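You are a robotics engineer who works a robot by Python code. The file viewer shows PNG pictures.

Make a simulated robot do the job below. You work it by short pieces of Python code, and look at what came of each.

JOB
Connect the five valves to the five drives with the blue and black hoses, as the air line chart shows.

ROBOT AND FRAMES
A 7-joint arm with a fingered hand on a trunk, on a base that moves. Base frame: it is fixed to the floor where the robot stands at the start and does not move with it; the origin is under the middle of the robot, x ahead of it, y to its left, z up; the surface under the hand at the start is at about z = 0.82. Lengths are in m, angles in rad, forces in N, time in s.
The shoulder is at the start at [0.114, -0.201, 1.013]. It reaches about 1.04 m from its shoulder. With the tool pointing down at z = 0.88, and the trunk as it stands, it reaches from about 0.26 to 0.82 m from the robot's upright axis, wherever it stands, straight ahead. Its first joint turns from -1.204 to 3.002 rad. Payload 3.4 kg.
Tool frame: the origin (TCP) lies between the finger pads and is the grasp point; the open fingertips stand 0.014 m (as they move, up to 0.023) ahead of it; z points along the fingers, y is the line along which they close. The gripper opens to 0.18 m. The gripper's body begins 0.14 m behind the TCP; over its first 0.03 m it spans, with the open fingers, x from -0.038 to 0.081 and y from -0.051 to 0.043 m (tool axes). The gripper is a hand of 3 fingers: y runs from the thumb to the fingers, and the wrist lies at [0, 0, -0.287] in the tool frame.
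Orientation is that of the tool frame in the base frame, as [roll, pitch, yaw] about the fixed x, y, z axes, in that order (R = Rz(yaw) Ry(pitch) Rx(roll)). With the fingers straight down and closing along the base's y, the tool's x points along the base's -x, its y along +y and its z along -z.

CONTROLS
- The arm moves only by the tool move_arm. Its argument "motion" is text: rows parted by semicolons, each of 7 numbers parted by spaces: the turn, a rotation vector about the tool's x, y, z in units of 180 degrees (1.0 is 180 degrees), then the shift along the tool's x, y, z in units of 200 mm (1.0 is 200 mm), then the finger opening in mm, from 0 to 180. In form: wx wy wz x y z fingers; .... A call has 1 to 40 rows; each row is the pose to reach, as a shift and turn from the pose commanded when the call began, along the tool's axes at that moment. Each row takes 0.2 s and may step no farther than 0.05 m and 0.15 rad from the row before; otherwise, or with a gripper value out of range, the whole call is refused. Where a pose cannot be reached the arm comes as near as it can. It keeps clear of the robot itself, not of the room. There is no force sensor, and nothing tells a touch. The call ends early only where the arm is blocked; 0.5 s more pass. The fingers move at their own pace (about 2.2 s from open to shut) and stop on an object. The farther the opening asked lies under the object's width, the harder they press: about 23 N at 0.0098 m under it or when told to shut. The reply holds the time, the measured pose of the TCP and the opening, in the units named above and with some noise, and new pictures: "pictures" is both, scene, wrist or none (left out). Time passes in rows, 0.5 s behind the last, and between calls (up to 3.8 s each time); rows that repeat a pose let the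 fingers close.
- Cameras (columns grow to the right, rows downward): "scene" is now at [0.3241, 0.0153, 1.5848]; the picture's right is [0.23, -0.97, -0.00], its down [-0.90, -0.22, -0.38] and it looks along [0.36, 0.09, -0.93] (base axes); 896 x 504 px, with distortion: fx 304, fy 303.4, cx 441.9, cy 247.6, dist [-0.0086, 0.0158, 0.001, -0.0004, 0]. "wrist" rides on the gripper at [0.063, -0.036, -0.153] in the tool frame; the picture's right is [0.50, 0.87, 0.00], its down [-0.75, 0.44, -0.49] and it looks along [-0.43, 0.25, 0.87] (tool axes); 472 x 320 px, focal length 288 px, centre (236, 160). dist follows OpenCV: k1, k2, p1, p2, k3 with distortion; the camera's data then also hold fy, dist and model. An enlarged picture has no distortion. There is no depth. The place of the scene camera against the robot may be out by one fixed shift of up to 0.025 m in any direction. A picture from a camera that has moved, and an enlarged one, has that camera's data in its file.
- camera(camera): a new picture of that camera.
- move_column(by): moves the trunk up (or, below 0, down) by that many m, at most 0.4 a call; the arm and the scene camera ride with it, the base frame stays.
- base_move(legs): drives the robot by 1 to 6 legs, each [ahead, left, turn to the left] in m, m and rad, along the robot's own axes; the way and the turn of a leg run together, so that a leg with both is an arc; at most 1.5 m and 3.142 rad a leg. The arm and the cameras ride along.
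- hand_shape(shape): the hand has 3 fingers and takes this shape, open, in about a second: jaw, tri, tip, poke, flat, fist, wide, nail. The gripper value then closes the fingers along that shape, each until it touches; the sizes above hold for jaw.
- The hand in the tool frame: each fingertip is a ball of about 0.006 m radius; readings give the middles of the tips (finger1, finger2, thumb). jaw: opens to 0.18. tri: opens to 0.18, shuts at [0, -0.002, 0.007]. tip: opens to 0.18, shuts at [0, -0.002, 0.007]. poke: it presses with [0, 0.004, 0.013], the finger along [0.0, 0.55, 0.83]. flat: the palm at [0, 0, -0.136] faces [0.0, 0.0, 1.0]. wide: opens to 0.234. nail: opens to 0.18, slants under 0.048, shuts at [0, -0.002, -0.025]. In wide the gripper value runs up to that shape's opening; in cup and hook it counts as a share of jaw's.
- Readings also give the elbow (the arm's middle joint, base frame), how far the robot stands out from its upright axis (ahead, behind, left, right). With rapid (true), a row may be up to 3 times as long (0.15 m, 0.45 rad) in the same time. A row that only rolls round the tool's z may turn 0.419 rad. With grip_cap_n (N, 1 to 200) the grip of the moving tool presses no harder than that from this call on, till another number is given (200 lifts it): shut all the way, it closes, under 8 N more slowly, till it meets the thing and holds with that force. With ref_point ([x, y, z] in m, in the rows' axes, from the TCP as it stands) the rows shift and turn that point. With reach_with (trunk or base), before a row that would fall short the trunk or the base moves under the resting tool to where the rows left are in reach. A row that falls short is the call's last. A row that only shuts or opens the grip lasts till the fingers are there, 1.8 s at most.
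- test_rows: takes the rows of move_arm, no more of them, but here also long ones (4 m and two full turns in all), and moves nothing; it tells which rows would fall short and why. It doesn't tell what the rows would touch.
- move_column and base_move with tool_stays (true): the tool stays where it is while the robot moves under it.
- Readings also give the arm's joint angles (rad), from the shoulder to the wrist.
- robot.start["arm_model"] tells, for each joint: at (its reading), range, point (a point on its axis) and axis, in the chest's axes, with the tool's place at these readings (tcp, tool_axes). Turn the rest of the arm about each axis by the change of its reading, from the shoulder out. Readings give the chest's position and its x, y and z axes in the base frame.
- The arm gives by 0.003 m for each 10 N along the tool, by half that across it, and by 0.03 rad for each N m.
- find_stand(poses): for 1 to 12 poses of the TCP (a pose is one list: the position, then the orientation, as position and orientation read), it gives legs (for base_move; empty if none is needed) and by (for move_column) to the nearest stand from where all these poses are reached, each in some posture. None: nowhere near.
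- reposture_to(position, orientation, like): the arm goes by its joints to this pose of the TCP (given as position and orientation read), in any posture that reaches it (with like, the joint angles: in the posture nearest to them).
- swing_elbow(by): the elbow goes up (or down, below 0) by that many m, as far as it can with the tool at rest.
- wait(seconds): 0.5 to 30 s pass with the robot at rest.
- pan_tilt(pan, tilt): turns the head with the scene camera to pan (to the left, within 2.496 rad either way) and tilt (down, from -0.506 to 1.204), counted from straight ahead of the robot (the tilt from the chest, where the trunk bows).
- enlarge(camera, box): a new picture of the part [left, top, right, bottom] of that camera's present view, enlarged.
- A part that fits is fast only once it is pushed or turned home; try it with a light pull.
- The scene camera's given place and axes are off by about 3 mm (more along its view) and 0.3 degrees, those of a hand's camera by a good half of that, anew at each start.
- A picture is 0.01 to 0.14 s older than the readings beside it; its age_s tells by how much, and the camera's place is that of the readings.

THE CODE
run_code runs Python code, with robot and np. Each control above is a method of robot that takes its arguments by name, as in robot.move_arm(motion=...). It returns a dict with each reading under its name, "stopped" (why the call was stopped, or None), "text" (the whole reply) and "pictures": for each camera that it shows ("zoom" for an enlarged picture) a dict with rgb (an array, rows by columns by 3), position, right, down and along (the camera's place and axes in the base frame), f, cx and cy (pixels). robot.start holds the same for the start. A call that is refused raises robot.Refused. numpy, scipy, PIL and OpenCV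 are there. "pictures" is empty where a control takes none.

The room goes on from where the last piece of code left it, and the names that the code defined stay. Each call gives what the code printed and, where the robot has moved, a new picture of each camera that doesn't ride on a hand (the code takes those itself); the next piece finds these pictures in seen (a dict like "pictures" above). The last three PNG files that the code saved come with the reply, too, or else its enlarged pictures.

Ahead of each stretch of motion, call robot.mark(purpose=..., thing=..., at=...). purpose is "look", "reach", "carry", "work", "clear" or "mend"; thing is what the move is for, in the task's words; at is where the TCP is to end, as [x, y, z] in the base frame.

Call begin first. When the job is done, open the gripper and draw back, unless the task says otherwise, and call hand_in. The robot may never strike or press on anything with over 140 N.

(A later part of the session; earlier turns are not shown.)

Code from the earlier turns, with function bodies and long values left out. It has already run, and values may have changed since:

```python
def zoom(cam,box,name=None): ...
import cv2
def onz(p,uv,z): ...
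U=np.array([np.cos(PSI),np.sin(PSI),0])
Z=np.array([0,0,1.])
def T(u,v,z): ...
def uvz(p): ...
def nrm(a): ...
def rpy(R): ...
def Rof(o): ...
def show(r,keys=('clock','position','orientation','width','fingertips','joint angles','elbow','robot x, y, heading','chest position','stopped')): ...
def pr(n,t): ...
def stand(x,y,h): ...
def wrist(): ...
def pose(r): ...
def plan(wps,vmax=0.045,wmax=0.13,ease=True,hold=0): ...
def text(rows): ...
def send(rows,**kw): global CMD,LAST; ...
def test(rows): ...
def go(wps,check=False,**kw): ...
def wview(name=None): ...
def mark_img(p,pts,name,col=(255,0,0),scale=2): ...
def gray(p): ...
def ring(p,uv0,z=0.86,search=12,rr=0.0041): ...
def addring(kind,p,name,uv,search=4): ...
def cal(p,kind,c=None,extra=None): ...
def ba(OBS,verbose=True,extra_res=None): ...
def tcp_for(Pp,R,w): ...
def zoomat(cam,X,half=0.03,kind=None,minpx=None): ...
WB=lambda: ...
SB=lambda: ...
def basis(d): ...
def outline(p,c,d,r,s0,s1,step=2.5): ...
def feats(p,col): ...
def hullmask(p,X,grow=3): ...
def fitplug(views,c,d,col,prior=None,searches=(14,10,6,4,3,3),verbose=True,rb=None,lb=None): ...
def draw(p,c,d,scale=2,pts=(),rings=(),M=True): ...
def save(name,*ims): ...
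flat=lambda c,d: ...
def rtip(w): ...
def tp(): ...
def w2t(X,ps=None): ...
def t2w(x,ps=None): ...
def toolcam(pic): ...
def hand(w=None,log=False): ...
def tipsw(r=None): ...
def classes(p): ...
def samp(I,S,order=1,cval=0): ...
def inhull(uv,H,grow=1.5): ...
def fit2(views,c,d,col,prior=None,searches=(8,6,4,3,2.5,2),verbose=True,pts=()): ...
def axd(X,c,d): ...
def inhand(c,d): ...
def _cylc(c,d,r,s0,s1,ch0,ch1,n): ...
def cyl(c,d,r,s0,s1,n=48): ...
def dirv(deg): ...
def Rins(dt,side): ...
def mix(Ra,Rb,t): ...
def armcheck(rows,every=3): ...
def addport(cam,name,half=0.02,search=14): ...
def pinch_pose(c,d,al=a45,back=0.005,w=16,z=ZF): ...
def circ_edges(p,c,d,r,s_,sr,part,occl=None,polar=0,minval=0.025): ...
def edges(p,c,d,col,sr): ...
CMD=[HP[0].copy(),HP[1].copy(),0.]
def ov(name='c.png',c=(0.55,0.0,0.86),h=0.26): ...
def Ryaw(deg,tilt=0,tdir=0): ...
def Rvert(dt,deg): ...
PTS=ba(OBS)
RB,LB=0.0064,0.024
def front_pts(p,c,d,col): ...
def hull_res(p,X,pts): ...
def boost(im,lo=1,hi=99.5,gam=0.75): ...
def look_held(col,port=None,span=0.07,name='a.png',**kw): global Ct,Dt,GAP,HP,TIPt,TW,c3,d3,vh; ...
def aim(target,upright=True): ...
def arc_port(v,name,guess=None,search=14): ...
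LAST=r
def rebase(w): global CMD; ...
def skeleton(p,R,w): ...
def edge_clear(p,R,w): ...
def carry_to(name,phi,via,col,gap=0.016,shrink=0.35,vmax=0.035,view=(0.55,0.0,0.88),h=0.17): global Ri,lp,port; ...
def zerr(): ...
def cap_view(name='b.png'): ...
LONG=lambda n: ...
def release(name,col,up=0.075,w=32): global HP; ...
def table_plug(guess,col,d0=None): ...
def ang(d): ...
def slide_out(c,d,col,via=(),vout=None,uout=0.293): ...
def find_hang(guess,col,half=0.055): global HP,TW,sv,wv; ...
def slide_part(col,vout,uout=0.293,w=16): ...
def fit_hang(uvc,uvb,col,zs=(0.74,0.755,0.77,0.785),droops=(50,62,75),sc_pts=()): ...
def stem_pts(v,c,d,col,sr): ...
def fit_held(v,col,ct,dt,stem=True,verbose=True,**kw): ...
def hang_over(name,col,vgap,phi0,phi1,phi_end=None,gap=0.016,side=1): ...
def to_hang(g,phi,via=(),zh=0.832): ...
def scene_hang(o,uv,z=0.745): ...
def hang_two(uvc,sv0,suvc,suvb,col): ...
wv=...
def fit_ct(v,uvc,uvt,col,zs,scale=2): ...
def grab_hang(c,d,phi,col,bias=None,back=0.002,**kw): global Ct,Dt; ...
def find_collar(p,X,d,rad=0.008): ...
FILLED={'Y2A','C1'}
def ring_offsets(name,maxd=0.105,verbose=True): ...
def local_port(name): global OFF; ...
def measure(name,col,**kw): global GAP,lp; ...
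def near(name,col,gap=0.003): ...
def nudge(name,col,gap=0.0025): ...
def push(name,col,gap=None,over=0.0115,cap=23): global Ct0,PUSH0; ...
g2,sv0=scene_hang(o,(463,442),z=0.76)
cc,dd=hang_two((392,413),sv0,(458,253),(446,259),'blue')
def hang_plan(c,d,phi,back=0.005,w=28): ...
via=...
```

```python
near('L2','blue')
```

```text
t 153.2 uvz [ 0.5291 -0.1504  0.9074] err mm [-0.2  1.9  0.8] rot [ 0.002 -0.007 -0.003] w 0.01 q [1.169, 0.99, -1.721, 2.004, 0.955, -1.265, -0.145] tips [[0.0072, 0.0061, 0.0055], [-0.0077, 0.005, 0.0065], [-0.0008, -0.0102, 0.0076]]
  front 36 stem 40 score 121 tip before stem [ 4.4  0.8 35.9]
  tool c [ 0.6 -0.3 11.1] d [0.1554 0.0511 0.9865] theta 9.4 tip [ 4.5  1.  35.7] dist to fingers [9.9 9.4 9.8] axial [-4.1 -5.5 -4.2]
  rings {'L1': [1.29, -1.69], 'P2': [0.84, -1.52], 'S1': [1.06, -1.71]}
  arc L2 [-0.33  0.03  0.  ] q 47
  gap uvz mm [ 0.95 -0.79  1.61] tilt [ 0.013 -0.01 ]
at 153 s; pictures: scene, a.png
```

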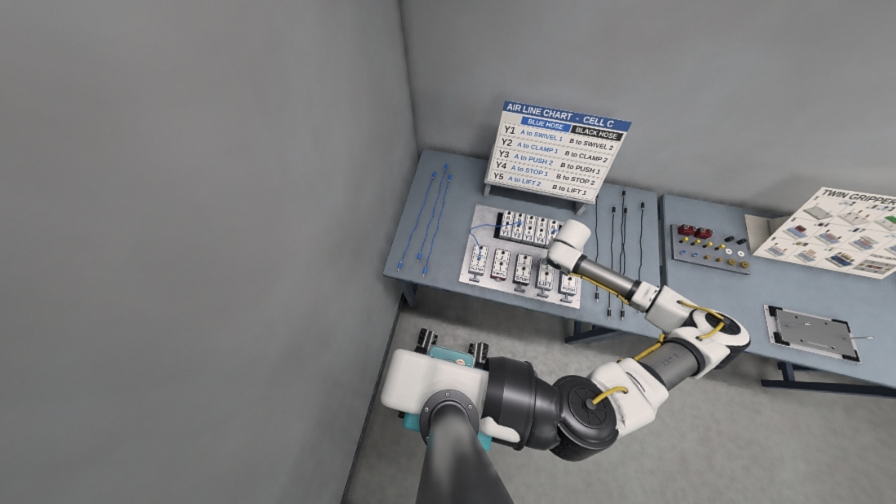

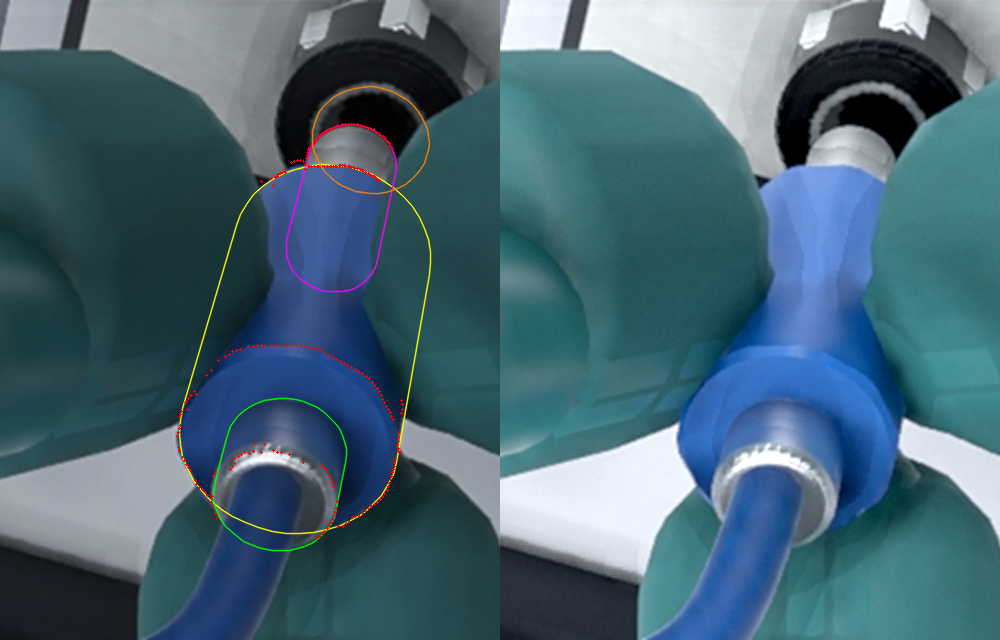

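```python
ok=push('L2','blue')
```

```text
t 154.3 uvz [ 0.5301 -0.15    0.9004] err mm [1.4 1.9 3.4] rot [ 0.004 -0.009 -0.003] w 0.0104 q [1.154, 0.984, -1.724, 1.993, 0.939, -1.253, -0.141] tips [[0.0072, 0.0061, 0.0055], [-0.0077, 0.005, 0.0065], [-0.0008, -0.0102, 0.0076]]
  blocked by mm 2.7
t 155.6 uvz [ 0.5313 -0.1499  0.8899] err mm [2.6 2.2 9.4] rot [ 0.005 -0.013 -0.   ] w 0.012 q [1.134, 0.972, -1.728, 1.967, 0.922, -1.23, -0.141] tips [[0.0062, 0.0052, 0.0049], [-0.0073, 0.0051, 0.0062], [-0.0003, -0.0096, 0.0055]]
  front 32 stem 32 score 101 tip before stem [ 5.4  0.2 33.4]
  tool c [ 0.4 -0.7  9.5] d [0.2126 0.0375 0.9764] theta 12.5 tip [ 5.7  0.2 33.9] dist to fingers [9.  9.1 8.7] axial [-3.  -4.6 -4.3]
  tip-port uvz mm [  0.2   0.3 -15.1] tilt [-0.042 -0.006] hand-cmd [3.6 1.1 8.7]
  push mm 8.2 hand travel past entry 16.3 shift in hand [-0.3 -0.4 -1.6]
at 156 s; pictures: scene, a.png, b.png
```

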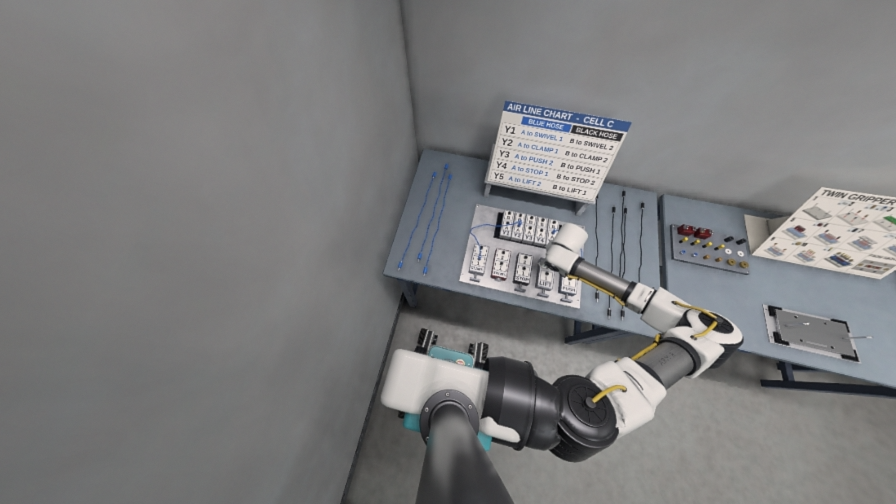

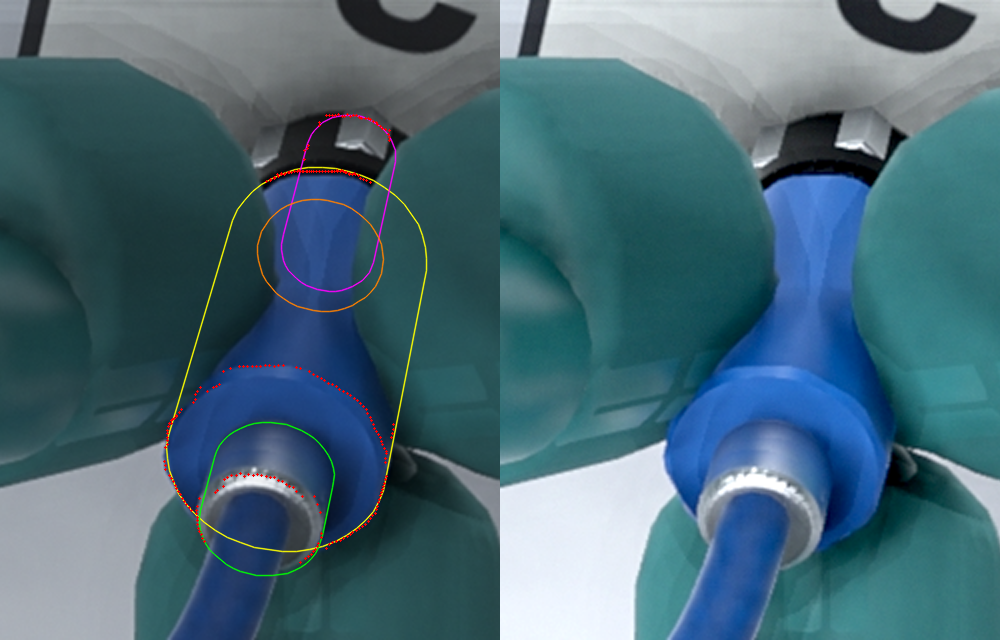

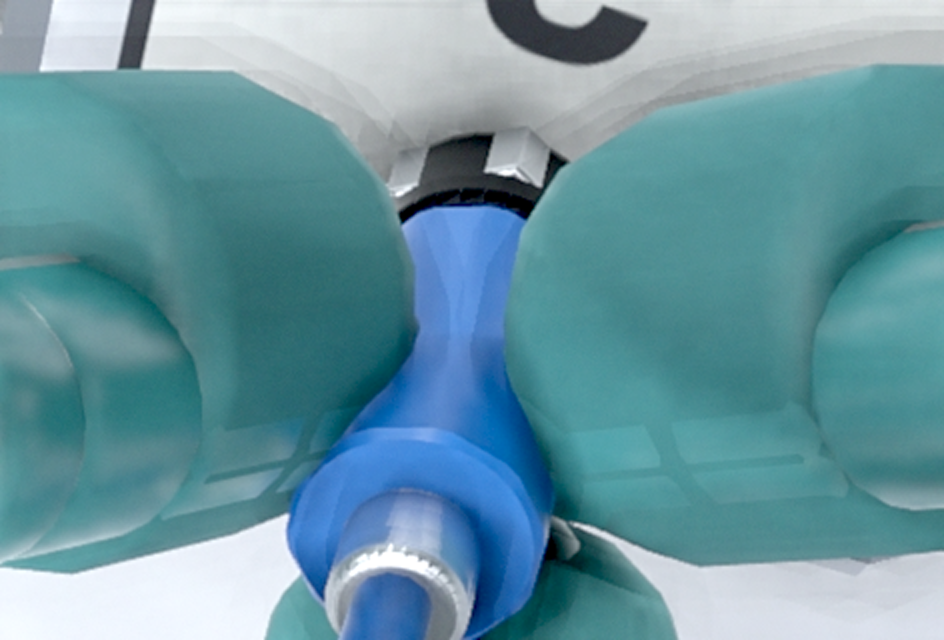

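```python
release('L2','blue');FILLED.add('L2')
o=ov('b.png',(0.55,0.3,0.83),0.2)
c1,d1=table_plug(PTS['bn3'],'blue');print(ang(-d1))
```

```text
t 157.4 uvz [ 0.5278 -0.1517  0.9568] err mm [-0.6  0.   1.3] rot [ 0.004 -0.007 -0.004] w 0.0312 q [1.25, 1.031, -1.695, 2.089, 1.031, -1.342, -0.15] tips [[0.0188, 0.0107, 0.0065], [-0.0187, 0.0105, 0.0069], [0.0001, -0.0225, 0.0075]]
fit n [88] rms 0.6 c [0.3975 0.3111 0.8264] d [-0.9999 -0.0114  0.    ]
0.6505365211020336
at 157 s; pictures: scene, a.png, b.png, c.png
```

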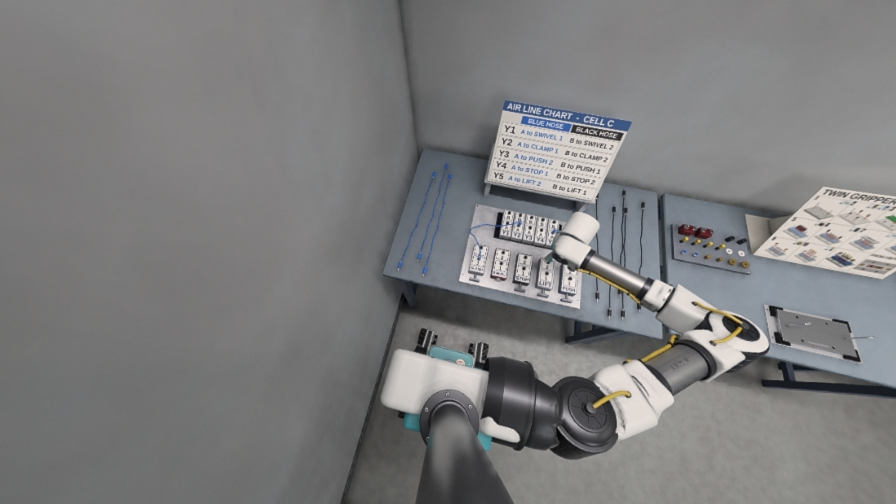

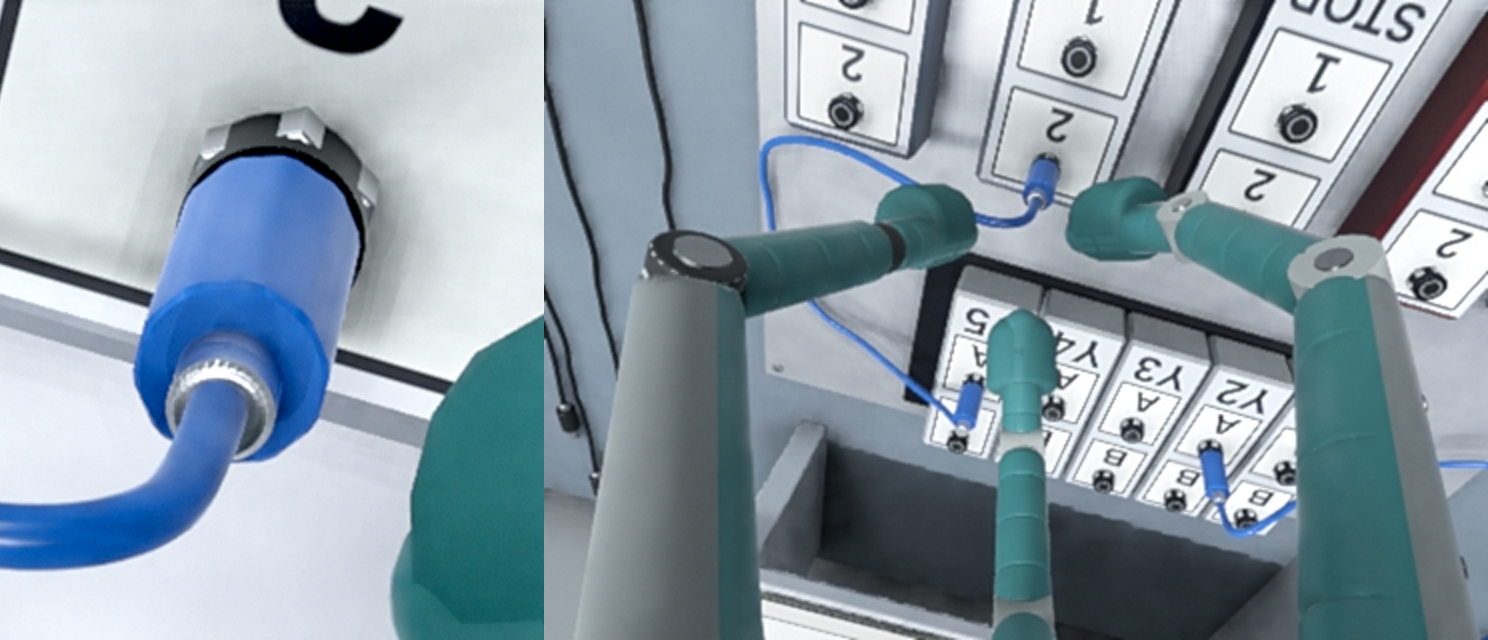

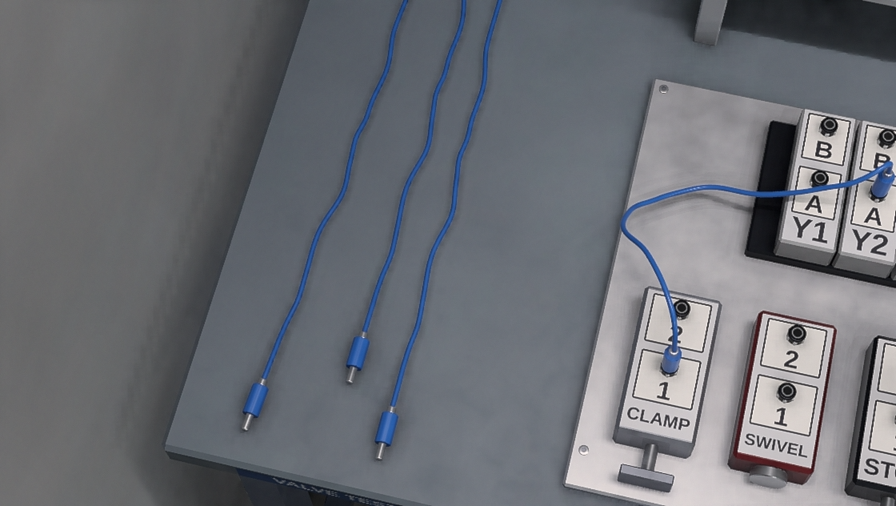

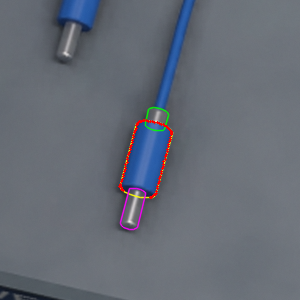

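```python
def table_grasp(c,d,col,via=(),bias=T(0.0005,0.001,0),phi=None):
    phi=(ang(-d)+90) if phi is None else phi;R=Ryaw(phi);p=np.array([c[0],c[1],0.8205])-R@np.array([0,-0.0035,0.007])-bias
    robot.mark(purpose='reach',thing=col+' hose',at=[float(x) for x in p])
    rows=plan(list(via)+[(p+0.042*Z,R,33),(p+0.004*Z,R,33)],vmax=0.04)+[(p,R,31),(p,R,24),(p,R,16)]
    if 'every row' not in test(rows): armcheck(rows);return
    r=send(rows);tp();print('   plug',np.round(uvz(c)*1e3,1));h=zoom('wrist',[160,80,318,240][:2]+[336,199]);save('a.png',cv2.resize(boost(h['rgb']),None,fx=2,fy=2,interpolation=cv2.INTER_CUBIC));return r
r=table_grasp(c1,d1,'blue',via=[(T(0.46,0.03,0.975),Ryaw(82,3),33),(T(0.41,0.24,0.94),Ryaw(88,1),33)])
```

```text
19 rows: every row is in reach
fingertips at the last pose, as now bent (base frame): [[0.338, 0.369, 0.822], [0.375, 0.374, 0.823], [0.361, 0.339, 0.821]]
t 162.4 uvz [0.3985 0.3149 0.8321] err mm [1.3 1.4 4.6] rot [ 0.002 -0.004  0.002] w 0.0218 q [1.061, -0.002, -1.845, 1.62, 1.026, -1.36, 0.169] tips [[0.0046, 0.0039, 0.0027], [-0.0045, 0.0032, 0.0034], [0.0002, -0.0151, 0.0045]]
   tips uvz [[395.1, 318.9, 829.5], [404.2, 318.3, 828.8], [399.7, 299.9, 827.7]]
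   plug [397.5 311.1 826.4]
at 162 s; pictures: scene, a.png
```

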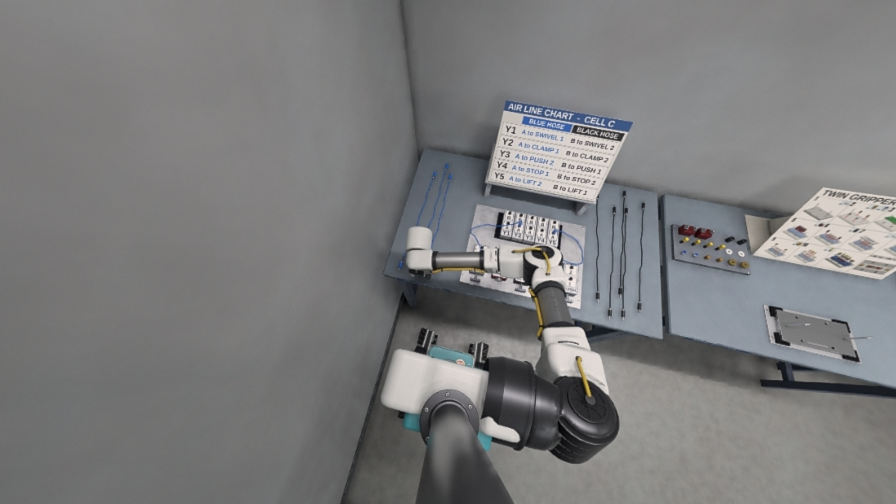

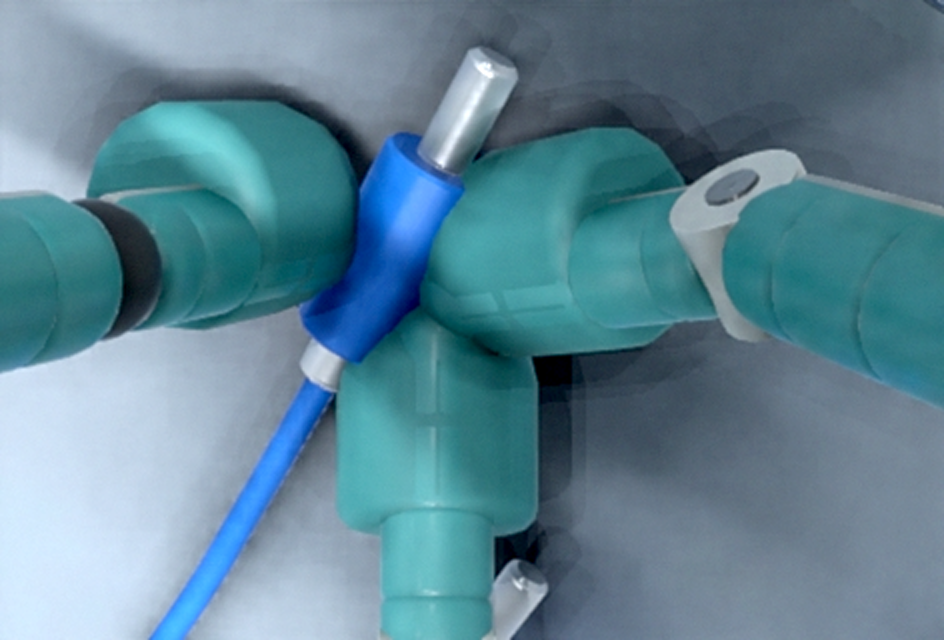

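```python
r=slide_part('blue',0.29)
find_hang(T(0.308,0.29,0.765),'blue')
```

```text
10 rows: every row is in reach
fingertips at the last pose, as now bent (base frame): [[0.251, 0.328, 0.83], [0.258, 0.334, 0.83], [0.266, 0.316, 0.828]]
t 165.0 uvz [0.2939 0.2955 0.8332] err mm [0.6 2.1 1.7] rot [ 0.002 -0.006 -0.   ] w 0.0407 q [1.094, 0.024, -2.016, 1.902, 0.949, -1.349, -0.033] tips [[0.0232, 0.0141, 0.0071], [-0.0231, 0.0129, 0.0068], [0.0002, -0.0261, 0.0072]]
at 166 s; pictures: scene, a.png
```

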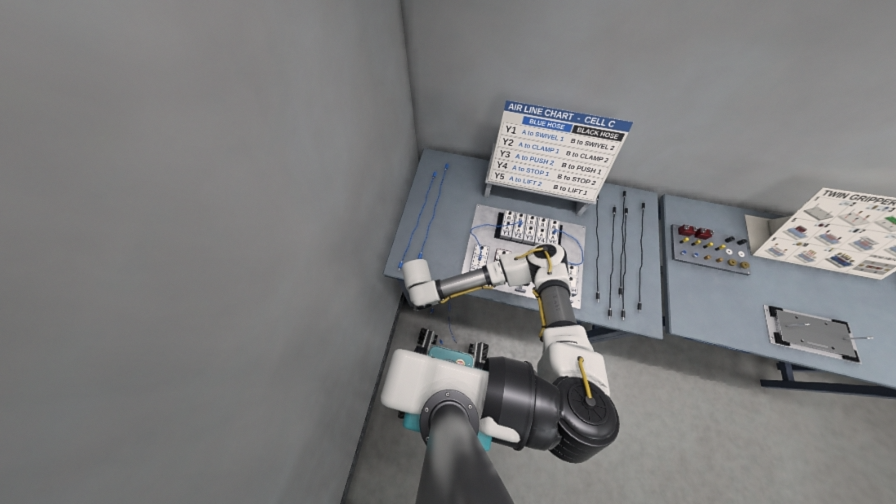

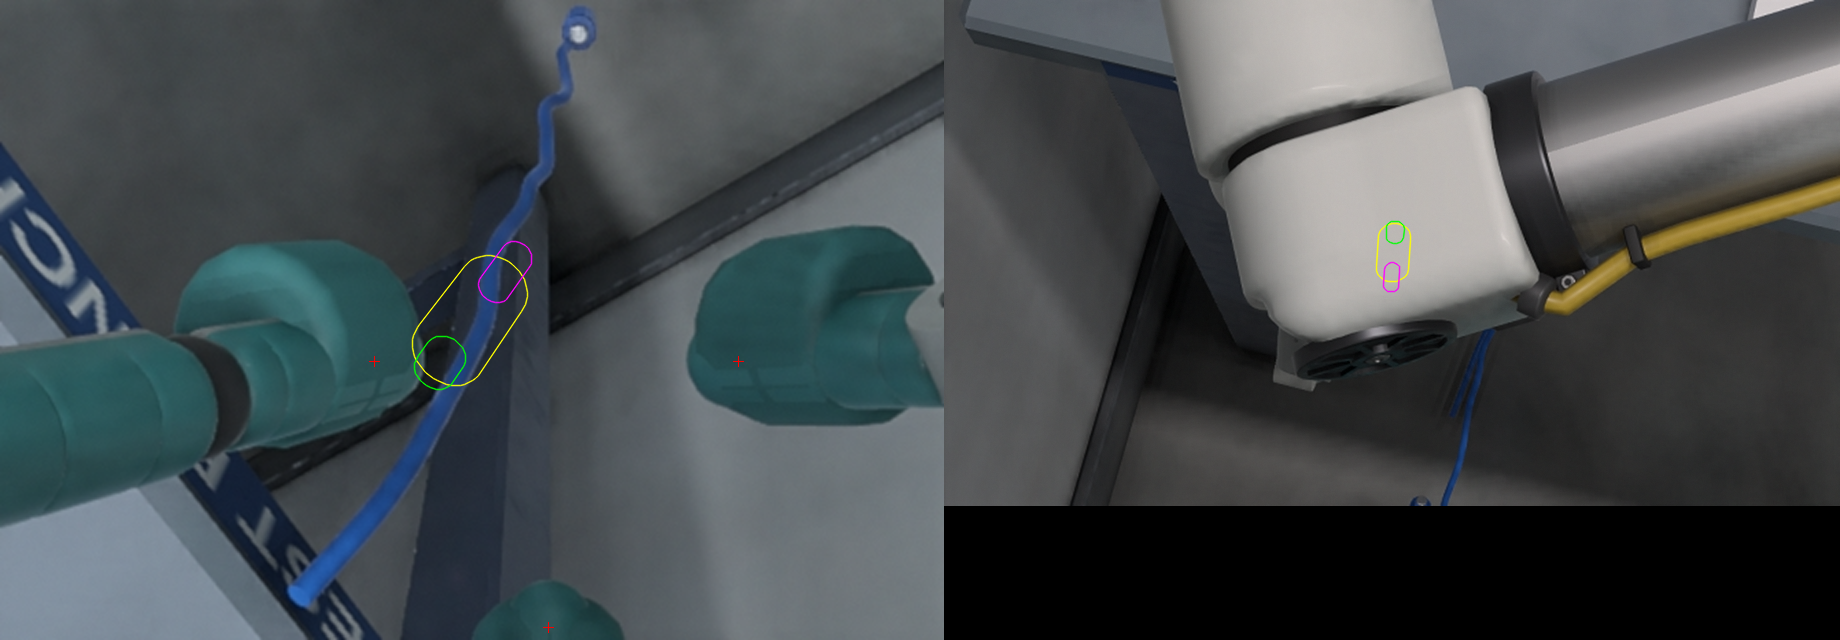

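```python
s=robot.camera(camera='scene')['pictures']['scene'];z=zoom('scene',[380,270,540,400][:2]+[560,372],'a.png');w=wrist();save('b.png',cv2.resize(boost(w['rgb']),None,fx=2,fy=2,interpolation=cv2.INTER_CUBIC));save('c.png',s['rgb'])
```

```text
at 166 s; pictures: a.png, b.png, c.png
```

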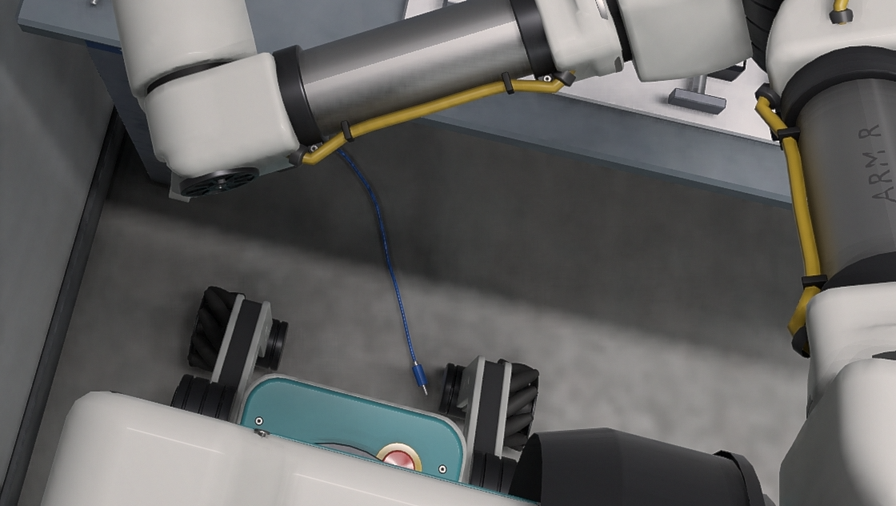

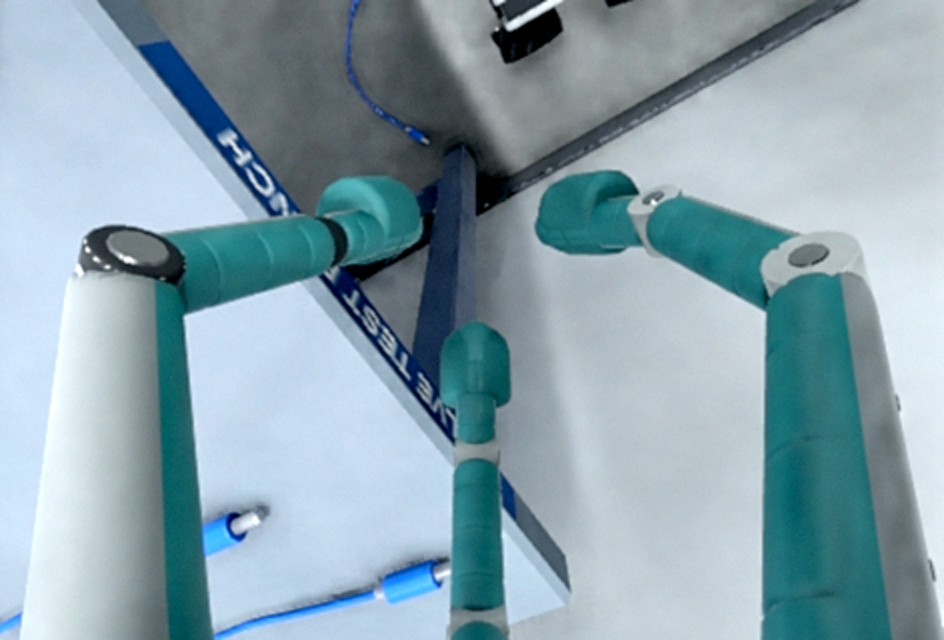

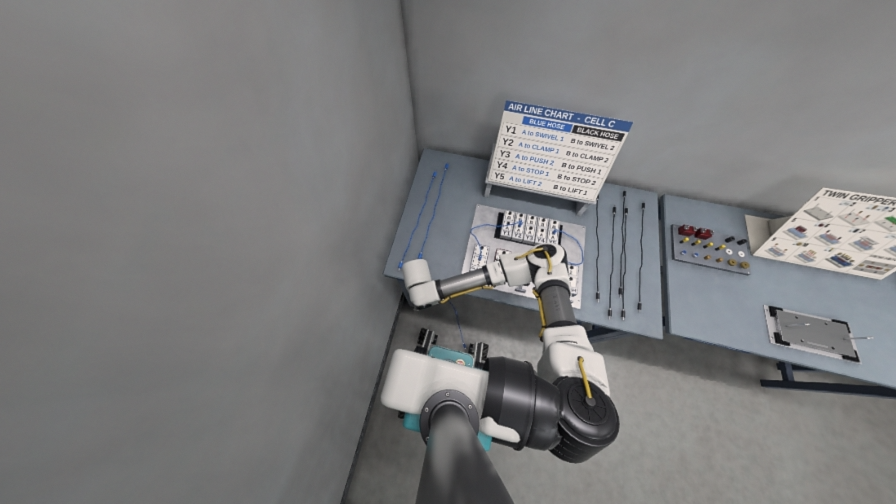

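```python
zs=cal(z,'s');wc=cal(w,'w')
A=onz(zs,(419,375),0.0064);At=onz(zs,(427,393),0.0064);B=onz(wc,(416/2,135/2),0.0064)
print('near plug',uvz(A),uvz(At),'far',uvz(B));print('hose',[np.round(uvz(onz(zs,q,0.002)),3) for q in [(400,300),(380,220),(345,155)]])
print('wheels',uvz(onz(zs,(520,365),0.1)),uvz(onz(zs,(215,290),0.1)))
print({k:v for k,v in LAST.items() if k not in('pictures','text')})
print(robot.start['text'][:3000])
for tilt in (0,):
  for phi in (90,0):
    print(robot.find_stand(poses=[list(A+0.001*Z)+list(rpy(Ryaw(phi,tilt)))]))
```

```text
near plug [0.2299 0.0635 0.0064] [0.2113 0.0494 0.0064] far [0.4459 0.3615 0.0064]
hose [array([0.314, 0.106, 0.002]), array([0.407, 0.153, 0.002]), array([0.479, 0.217, 0.002])]
wheels [ 0.2611 -0.047   0.1   ] [0.259  0.3301 0.1   ]
{'stopped': None, 'clock': 165.0, 'position': [0.2564, 0.3286, 0.8332], 'orientation': [-3.14, 0.006, -2.498], 'width': 0.0407, 'shape': 'tip', 'fingertips': [[0.0232, 0.0141, 0.0071], [-0.0231, 0.0129, 0.0068], [0.0002, -0.0261, 0.0072]], 'joint angles': [1.094, 0.024, -2.016, 1.902, 0.949, -1.349, -0.033], 'elbow': [0.3708, -0.0049, 1.2177], "joints allow a turn about the tool's z of": [3.84, -3.316], 'trunk travel left (down, up)': [-0.512, 0.03], 'robot x, y, heading': [-0.0008, 0.1313, 0.119], 'stands out': [0.443, 0.283, 0.271, 0.274], 'chest position': [0.0003, 0.131, 1.4059], 'chest axes': [[0.9929, 0.1189, -0.003], [-0.1189, 0.9929, 0.0015], [0.0031, -0.0011, 1.0]], 'head pan, tilt': [0.237, 1.182]}
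clock: 0.0
position: [0.3504, 0.2721, 1.112]
orientation: [-3.141, -0.003, -3.141]
width: 0.18
shape: jaw
fingertips: [[0.0824, 0.0478, 0.0069], [-0.0833, 0.0481, 0.0068], [-0.0003, -0.0961, 0.0074]]
joint angles: [2.515, -0.328, -0.953, 1.367, 2.121, -2.009, 0.436]
elbow: [0.3946, -0.0498, 1.2336]
trunk travel left (down, up): [-0.125, 0.417]
robot x, y, heading: [-0.0046, -0.0013, 0.003]
stands out: [0.478, 0.255, 0.329, 0.276]
chest position: [0.1001, 0.0003, 1.0182]
chest axes: [[0.947, 0.0001, -0.3213], [0.0, 1.0, 0.0002], [0.3213, -0.0002, 0.947]]
head pan, tilt: [0.237, 1.182]
{'stopped': None, 'text': 'legs: [[-0.075, 0.0, 0.0]]\nby: -0.5', 'legs': [[-0.075, 0.0, 0.0]], 'by': -0.5, 'pictures': {}}
{'stopped': None, 'text': 'legs: [[-0.075, 0.075, 0.0]]\nby: -0.5', 'legs': [[-0.075, 0.075, 0.0]], 'by': -0.5, 'pictures': {}}
at 166 s; pictures: scene
```

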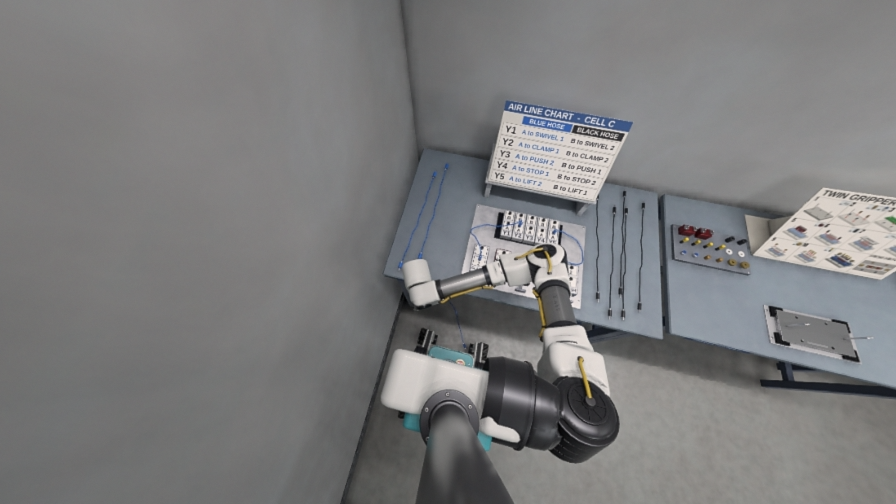

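```python
FLOORP=A.copy();FLOORD=nrm((At-A)*[1,1,0])
robot.mark(purpose='look',thing='floor behind the robot',at=[float(x) for x in CMD[0]])
r=robot.pan_tilt(pan=-2.3,tilt=1.0);print(r['clock'],r['head pan, tilt'])
```

```text
169.2 [-2.3, 1.0]
at 169 s; pictures: scene
```

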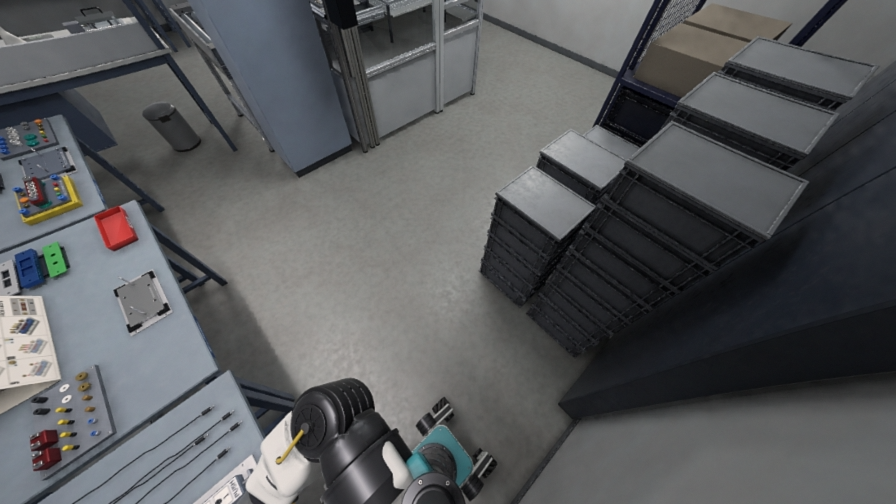

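```python
sb=r['pictures']['scene']
for nm,q in dict(pil1=(559,405),pil2=(576,421),pil3=(598,345),cr1=(527,313),cr2=(575,355),cr3=(480,272),cr4=(520,304),wall=(520,495),wheel=(450,402)).items(): print(nm,np.round(uvz(onz(sb,q,0)),2))
print(uvz(np.array([-0.0008,0.1313,0])))
```

```text
pil1 [-0.71  0.39  0.  ]
pil2 [-0.72  0.51  0.  ]
pil3 [-1.19  0.35  0.  ]
cr1 [-1.01 -0.1   0.  ]
cr2 [-1.02  0.29  0.  ]
cr3 [-1.   -0.54  0.  ]
cr4 [-1.03 -0.18  0.  ]
wall [-0.22  0.5   0.  ]
wheel [-0.24 -0.05  0.  ]
[0.0149 0.1305 0.    ]
at 169 s; pictures: none, as the robot has not moved
```

```python
robot.mark(purpose='mend',thing='blue hose that fell on the floor',at=[float(x) for x in FLOORP])
r=robot.pan_tilt(pan=0.0,tilt=1.182)
r=robot.base_move(legs=[[-0.27,0,0]]);LAST=r;rebase(40);print(r['text'])
zs=cal(zoomat('scene',FLOORP,0.25),'s');save('a.png',zs['rgb'])
z2=cal(zoomat('scene',FLOORP,0.03,minpx=20),'s');save('b.png',draw(z2,FLOORP,FLOORD,scale=1,M=False))
```

```text
clock: 173.7
position: [-0.0105, 0.2968, 0.8328]
orientation: [-3.141, 0.004, -2.5]
width: 0.0407
shape: tip
fingertips: [[0.0232, 0.0141, 0.0071], [-0.0231, 0.0129, 0.0068], [0.0002, -0.0261, 0.0072]]
joint angles: [1.094, 0.024, -2.014, 1.899, 0.951, -1.349, -0.035]
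elbow: [0.107, -0.0377, 1.2175]
trunk travel left (down, up): [-0.513, 0.03]
robot x, y, heading: [-0.2708, 0.0981, 0.117]
stands out: [0.444, 0.284, 0.271, 0.274]
chest position: [-0.2677, 0.0981, 1.4048]
chest axes: [[0.9927, 0.1205, -0.0037], [-0.1205, 0.9927, 0.0014], [0.0038, -0.0009, 1.0]]
head pan, tilt: [0.0, 1.182]
at 174 s; pictures: scene, a.png, b.png
```

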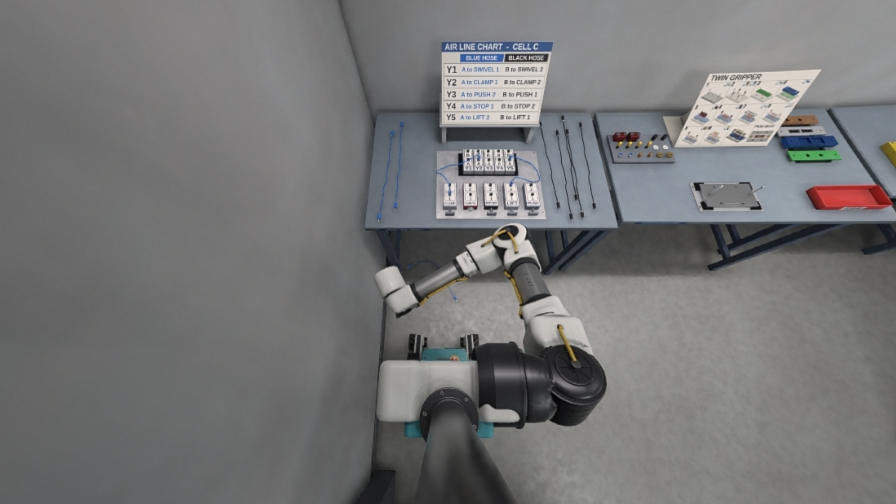

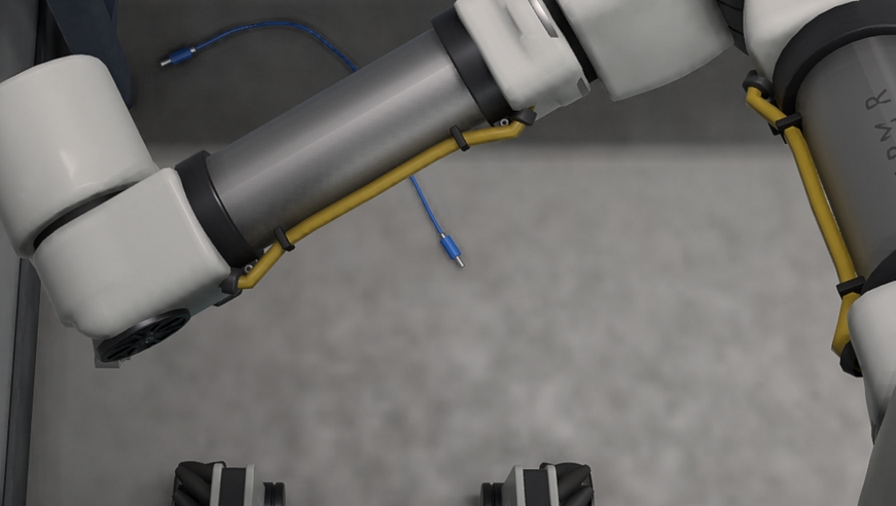

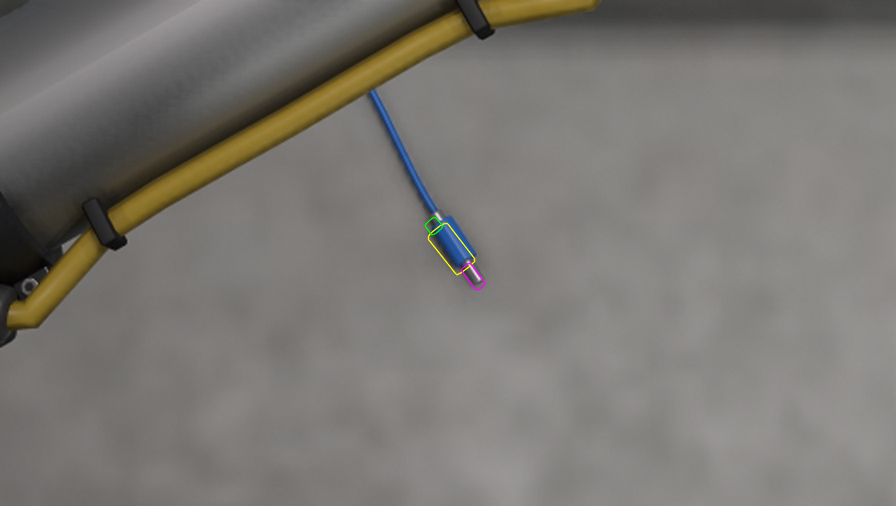

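```python
rows=plan([(T(0.18,0.06,0.72),Ryaw(122),30)]);t=test(rows);armcheck(rows)
if 'every row' in t:
    send(rows)
    r=robot.move_column(by=-0.4);LAST=r;rebase(30);print(r['text'],uvz(r['elbow']),uvz(r['position']),uvz(r['chest position']))
```

```text
9 rows: every row is in reach
fingertips at the last pose, as now bent (base frame): [[0.144, 0.077, 0.713], [0.18, 0.105, 0.713], [0.187, 0.06, 0.713]]
   0 tcp [0.04 0.28 0.83] wrist [0.04 0.28 1.11] elbow [ 0.1  -0.07  1.21] [ 1.1  0.1 -2.   1.9  0.9 -1.3 -0.1] 0.0 0.48
   3 tcp [0.1  0.19 0.78] wrist [0.1  0.19 1.07] elbow [ 0.08 -0.16  1.2 ] [ 1.   0.3 -2.   1.9  0.9 -1.2 -0.3] 0.0 0.58
   6 tcp [0.16 0.09 0.74] wrist [0.16 0.09 1.02] elbow [ 0.06 -0.21  1.2 ] [ 1.   0.5 -1.9  1.7  0.9 -1.1 -0.6] 0.0 0.62
   8 tcp [0.18 0.06 0.72] wrist [0.18 0.06 1.01] elbow [ 0.05 -0.23  1.2 ] [ 1.   0.5 -1.9  1.7  0.9 -1.1 -0.7] 0.0 0.66
t 176.8 uvz [0.178  0.0596 0.7197] err mm [-1.9 -0.6 -0.3] rot [ 0.002 -0.007 -0.003] w 0.0293 q [1.108, 0.45, -2.122, 1.674, 0.946, -0.942, -0.565] tips [[0.0179, 0.0098, 0.007], [-0.0193, 0.0103, 0.0072], [-0.0004, -0.0206, 0.0065]]
clock: 182.2
position: [0.1697, 0.0811, 0.3198]
orientation: [3.14, -0.002, -2.467]
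width: 0.0293
shape: tip
fingertips: [[0.0179, 0.0098, 0.007], [-0.0193, 0.0103, 0.0072], [-0.0004, -0.0206, 0.0065]]
joint angles: [0.997, 0.611, -1.677, 1.908, 0.611, -1.293, -0.641]
elbow: [0.0924, -0.2535, 0.733]
trunk travel left (down, up): [-0.113, 0.43]
robot x, y, heading: [-0.2676, 0.0995, 0.124]
stands out: [0.481, 0.283, 0.271, 0.467]
chest position: [-0.1654, 0.109, 1.0063]
chest axes: [[0.932, 0.1144, -0.344], [-0.1206, 0.9927, 0.0036], [0.3419, 0.0382, 0.939]]
head pan, tilt: [0.0, 1.182] [ 0.0614 -0.2627  0.733 ] [0.1782 0.0602 0.3198] [-0.1512  0.128   1.0063]
at 182 s; pictures: scene
```

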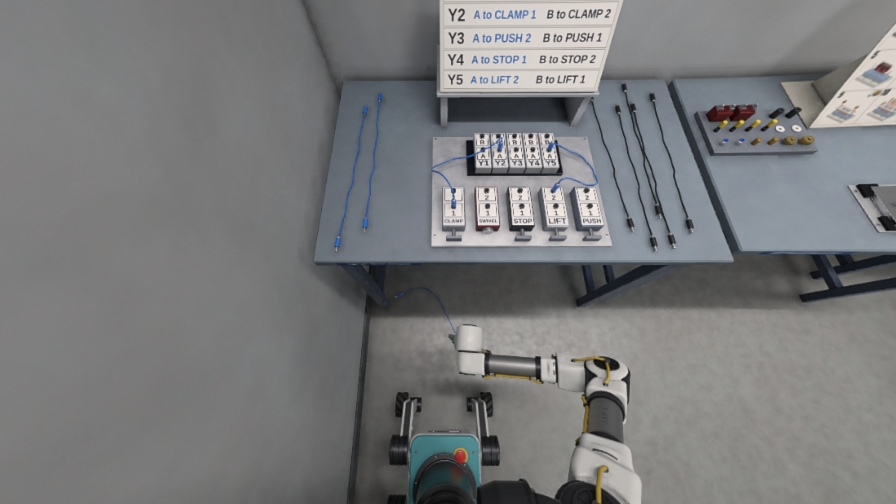

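```python
r=robot.move_column(by=-0.10);r=robot.hand_shape(shape='nail');LAST=r;print(r['text']);rebase(r['width']*1e3)
w=cal(wrist(),'w');z=cal(zoomat('wrist',FLOORP,0.04),'w');save('a.png',draw(w,FLOORP,FLOORD,M=False),draw(z,FLOORP,FLOORD,M=False))
R=Ryaw(122);print(test(plan([(FLOORP+0.06*Z,R,30),(FLOORP-0.035*Z,R,30)])))
```

```text
clock: 185.1
position: [0.168, 0.0814, 0.2187]
orientation: [-3.137, -0.001, -2.467]
width: 0.1794
shape: nail
fingertips: [[0.0819, 0.0479, 0.0076], [-0.0832, 0.0478, 0.0081], [-0.0001, -0.0959, 0.0072]]
joint angles: [0.887, 0.613, -1.419, 2.0, 0.405, -1.454, -0.742]
elbow: [0.0609, -0.2611, 0.5844]
trunk travel left (down, up): [-0.013, 0.53]
robot x, y, heading: [-0.2677, 0.0995, 0.124]
stands out: [0.555, 0.283, 0.271, 0.469]
chest position: [-0.1075, 0.1166, 0.9053]
chest axes: [[0.8375, 0.1036, -0.5366], [-0.1206, 0.9927, 0.0034], [0.533, 0.0618, 0.8439]]
head pan, tilt: [0.0, 1.182]
8 rows: every row is in reach
fingertips at the last pose, as now bent (base frame): [[0.128, 0.078, -0.038], [0.257, 0.181, -0.037], [0.283, 0.017, -0.037]]
every row is in reach
fingertips at the last pose, as now bent (base frame): [[0.128, 0.078, -0.038], [0.257, 0.181, -0.037], [0.283, 0.017, -0.037]]
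at 185 s; pictures: scene, a.png
```

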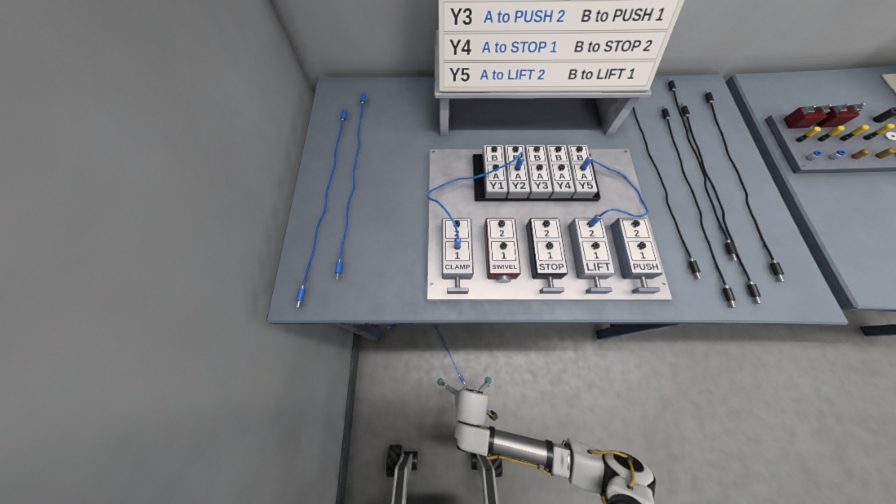

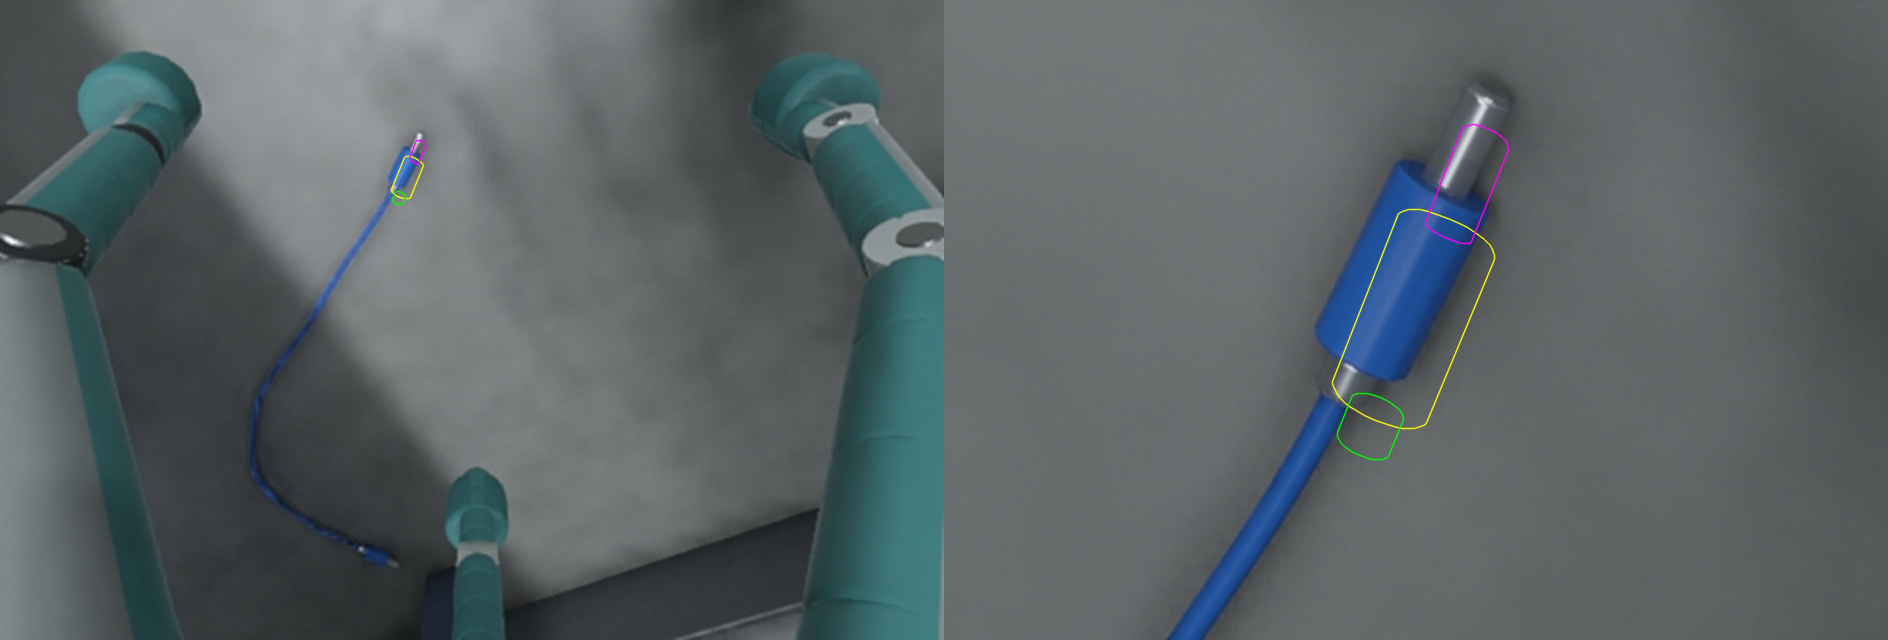

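```python
def floor_fit(g,d):
    z=cal(zoomat('wrist',g,0.03),'w');c,d=fitplug([z],g,d,'blue',lambda c,d:[d[2]/0.0003,(c[2]-0.0064)/0.0001],searches=(14,10,6,4,3),rb=RB);save('a.png',draw(z,c,d,pts=tipsw()));return c,nrm(d*[1,1,0])
cf,df=floor_fit(onz(z,((1400-944)/2,270/2),0.0064),FLOORD)
phi=ang(-df)+90;print(phi);R=Ryaw(phi)
robot.mark(purpose='mend',thing='blue hose that fell on the floor',at=[float(x) for x in cf])
rows=plan([(cf+0.10*Z+0.0*U,R,60),(cf+0.025*Z,R,24)],vmax=0.025,hold=1)
if 'every row' in test(rows): r=send(rows);tp();cf,df=floor_fit(cf,df)
```

```text
fit n [126] rms 0.3 c [0.228  0.0577 0.0064] d [-0.8409 -0.5412  0.    ]
122.76800244468586
11 rows: every row is in reach
fingertips at the last pose, as now bent (base frame): [[0.127, 0.07, 0.022], [0.254, 0.176, 0.023], [0.283, 0.012, 0.023]]
t 188.4 uvz [0.2304 0.0597 0.0298] err mm [ 2.1  2.3 -1.6] rot [ 0.001 -0.002  0.003] w 0.0226 q [0.897, 0.335, -1.45, 1.211, 0.449, -0.967, -0.962] tips [[0.0143, 0.0091, -0.0256], [-0.0152, 0.0091, -0.0245], [0.0003, -0.0181, -0.0244]]
   tips uvz [[212.5, 58.3, 55.1], [237.3, 74.3, 54.2], [239.0, 43.0, 54.0]]
fit n [142] rms 0.26 c [0.2287 0.0577 0.0064] d [-0.844  -0.5364 -0.    ]
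at 188 s; pictures: scene, a.png
```

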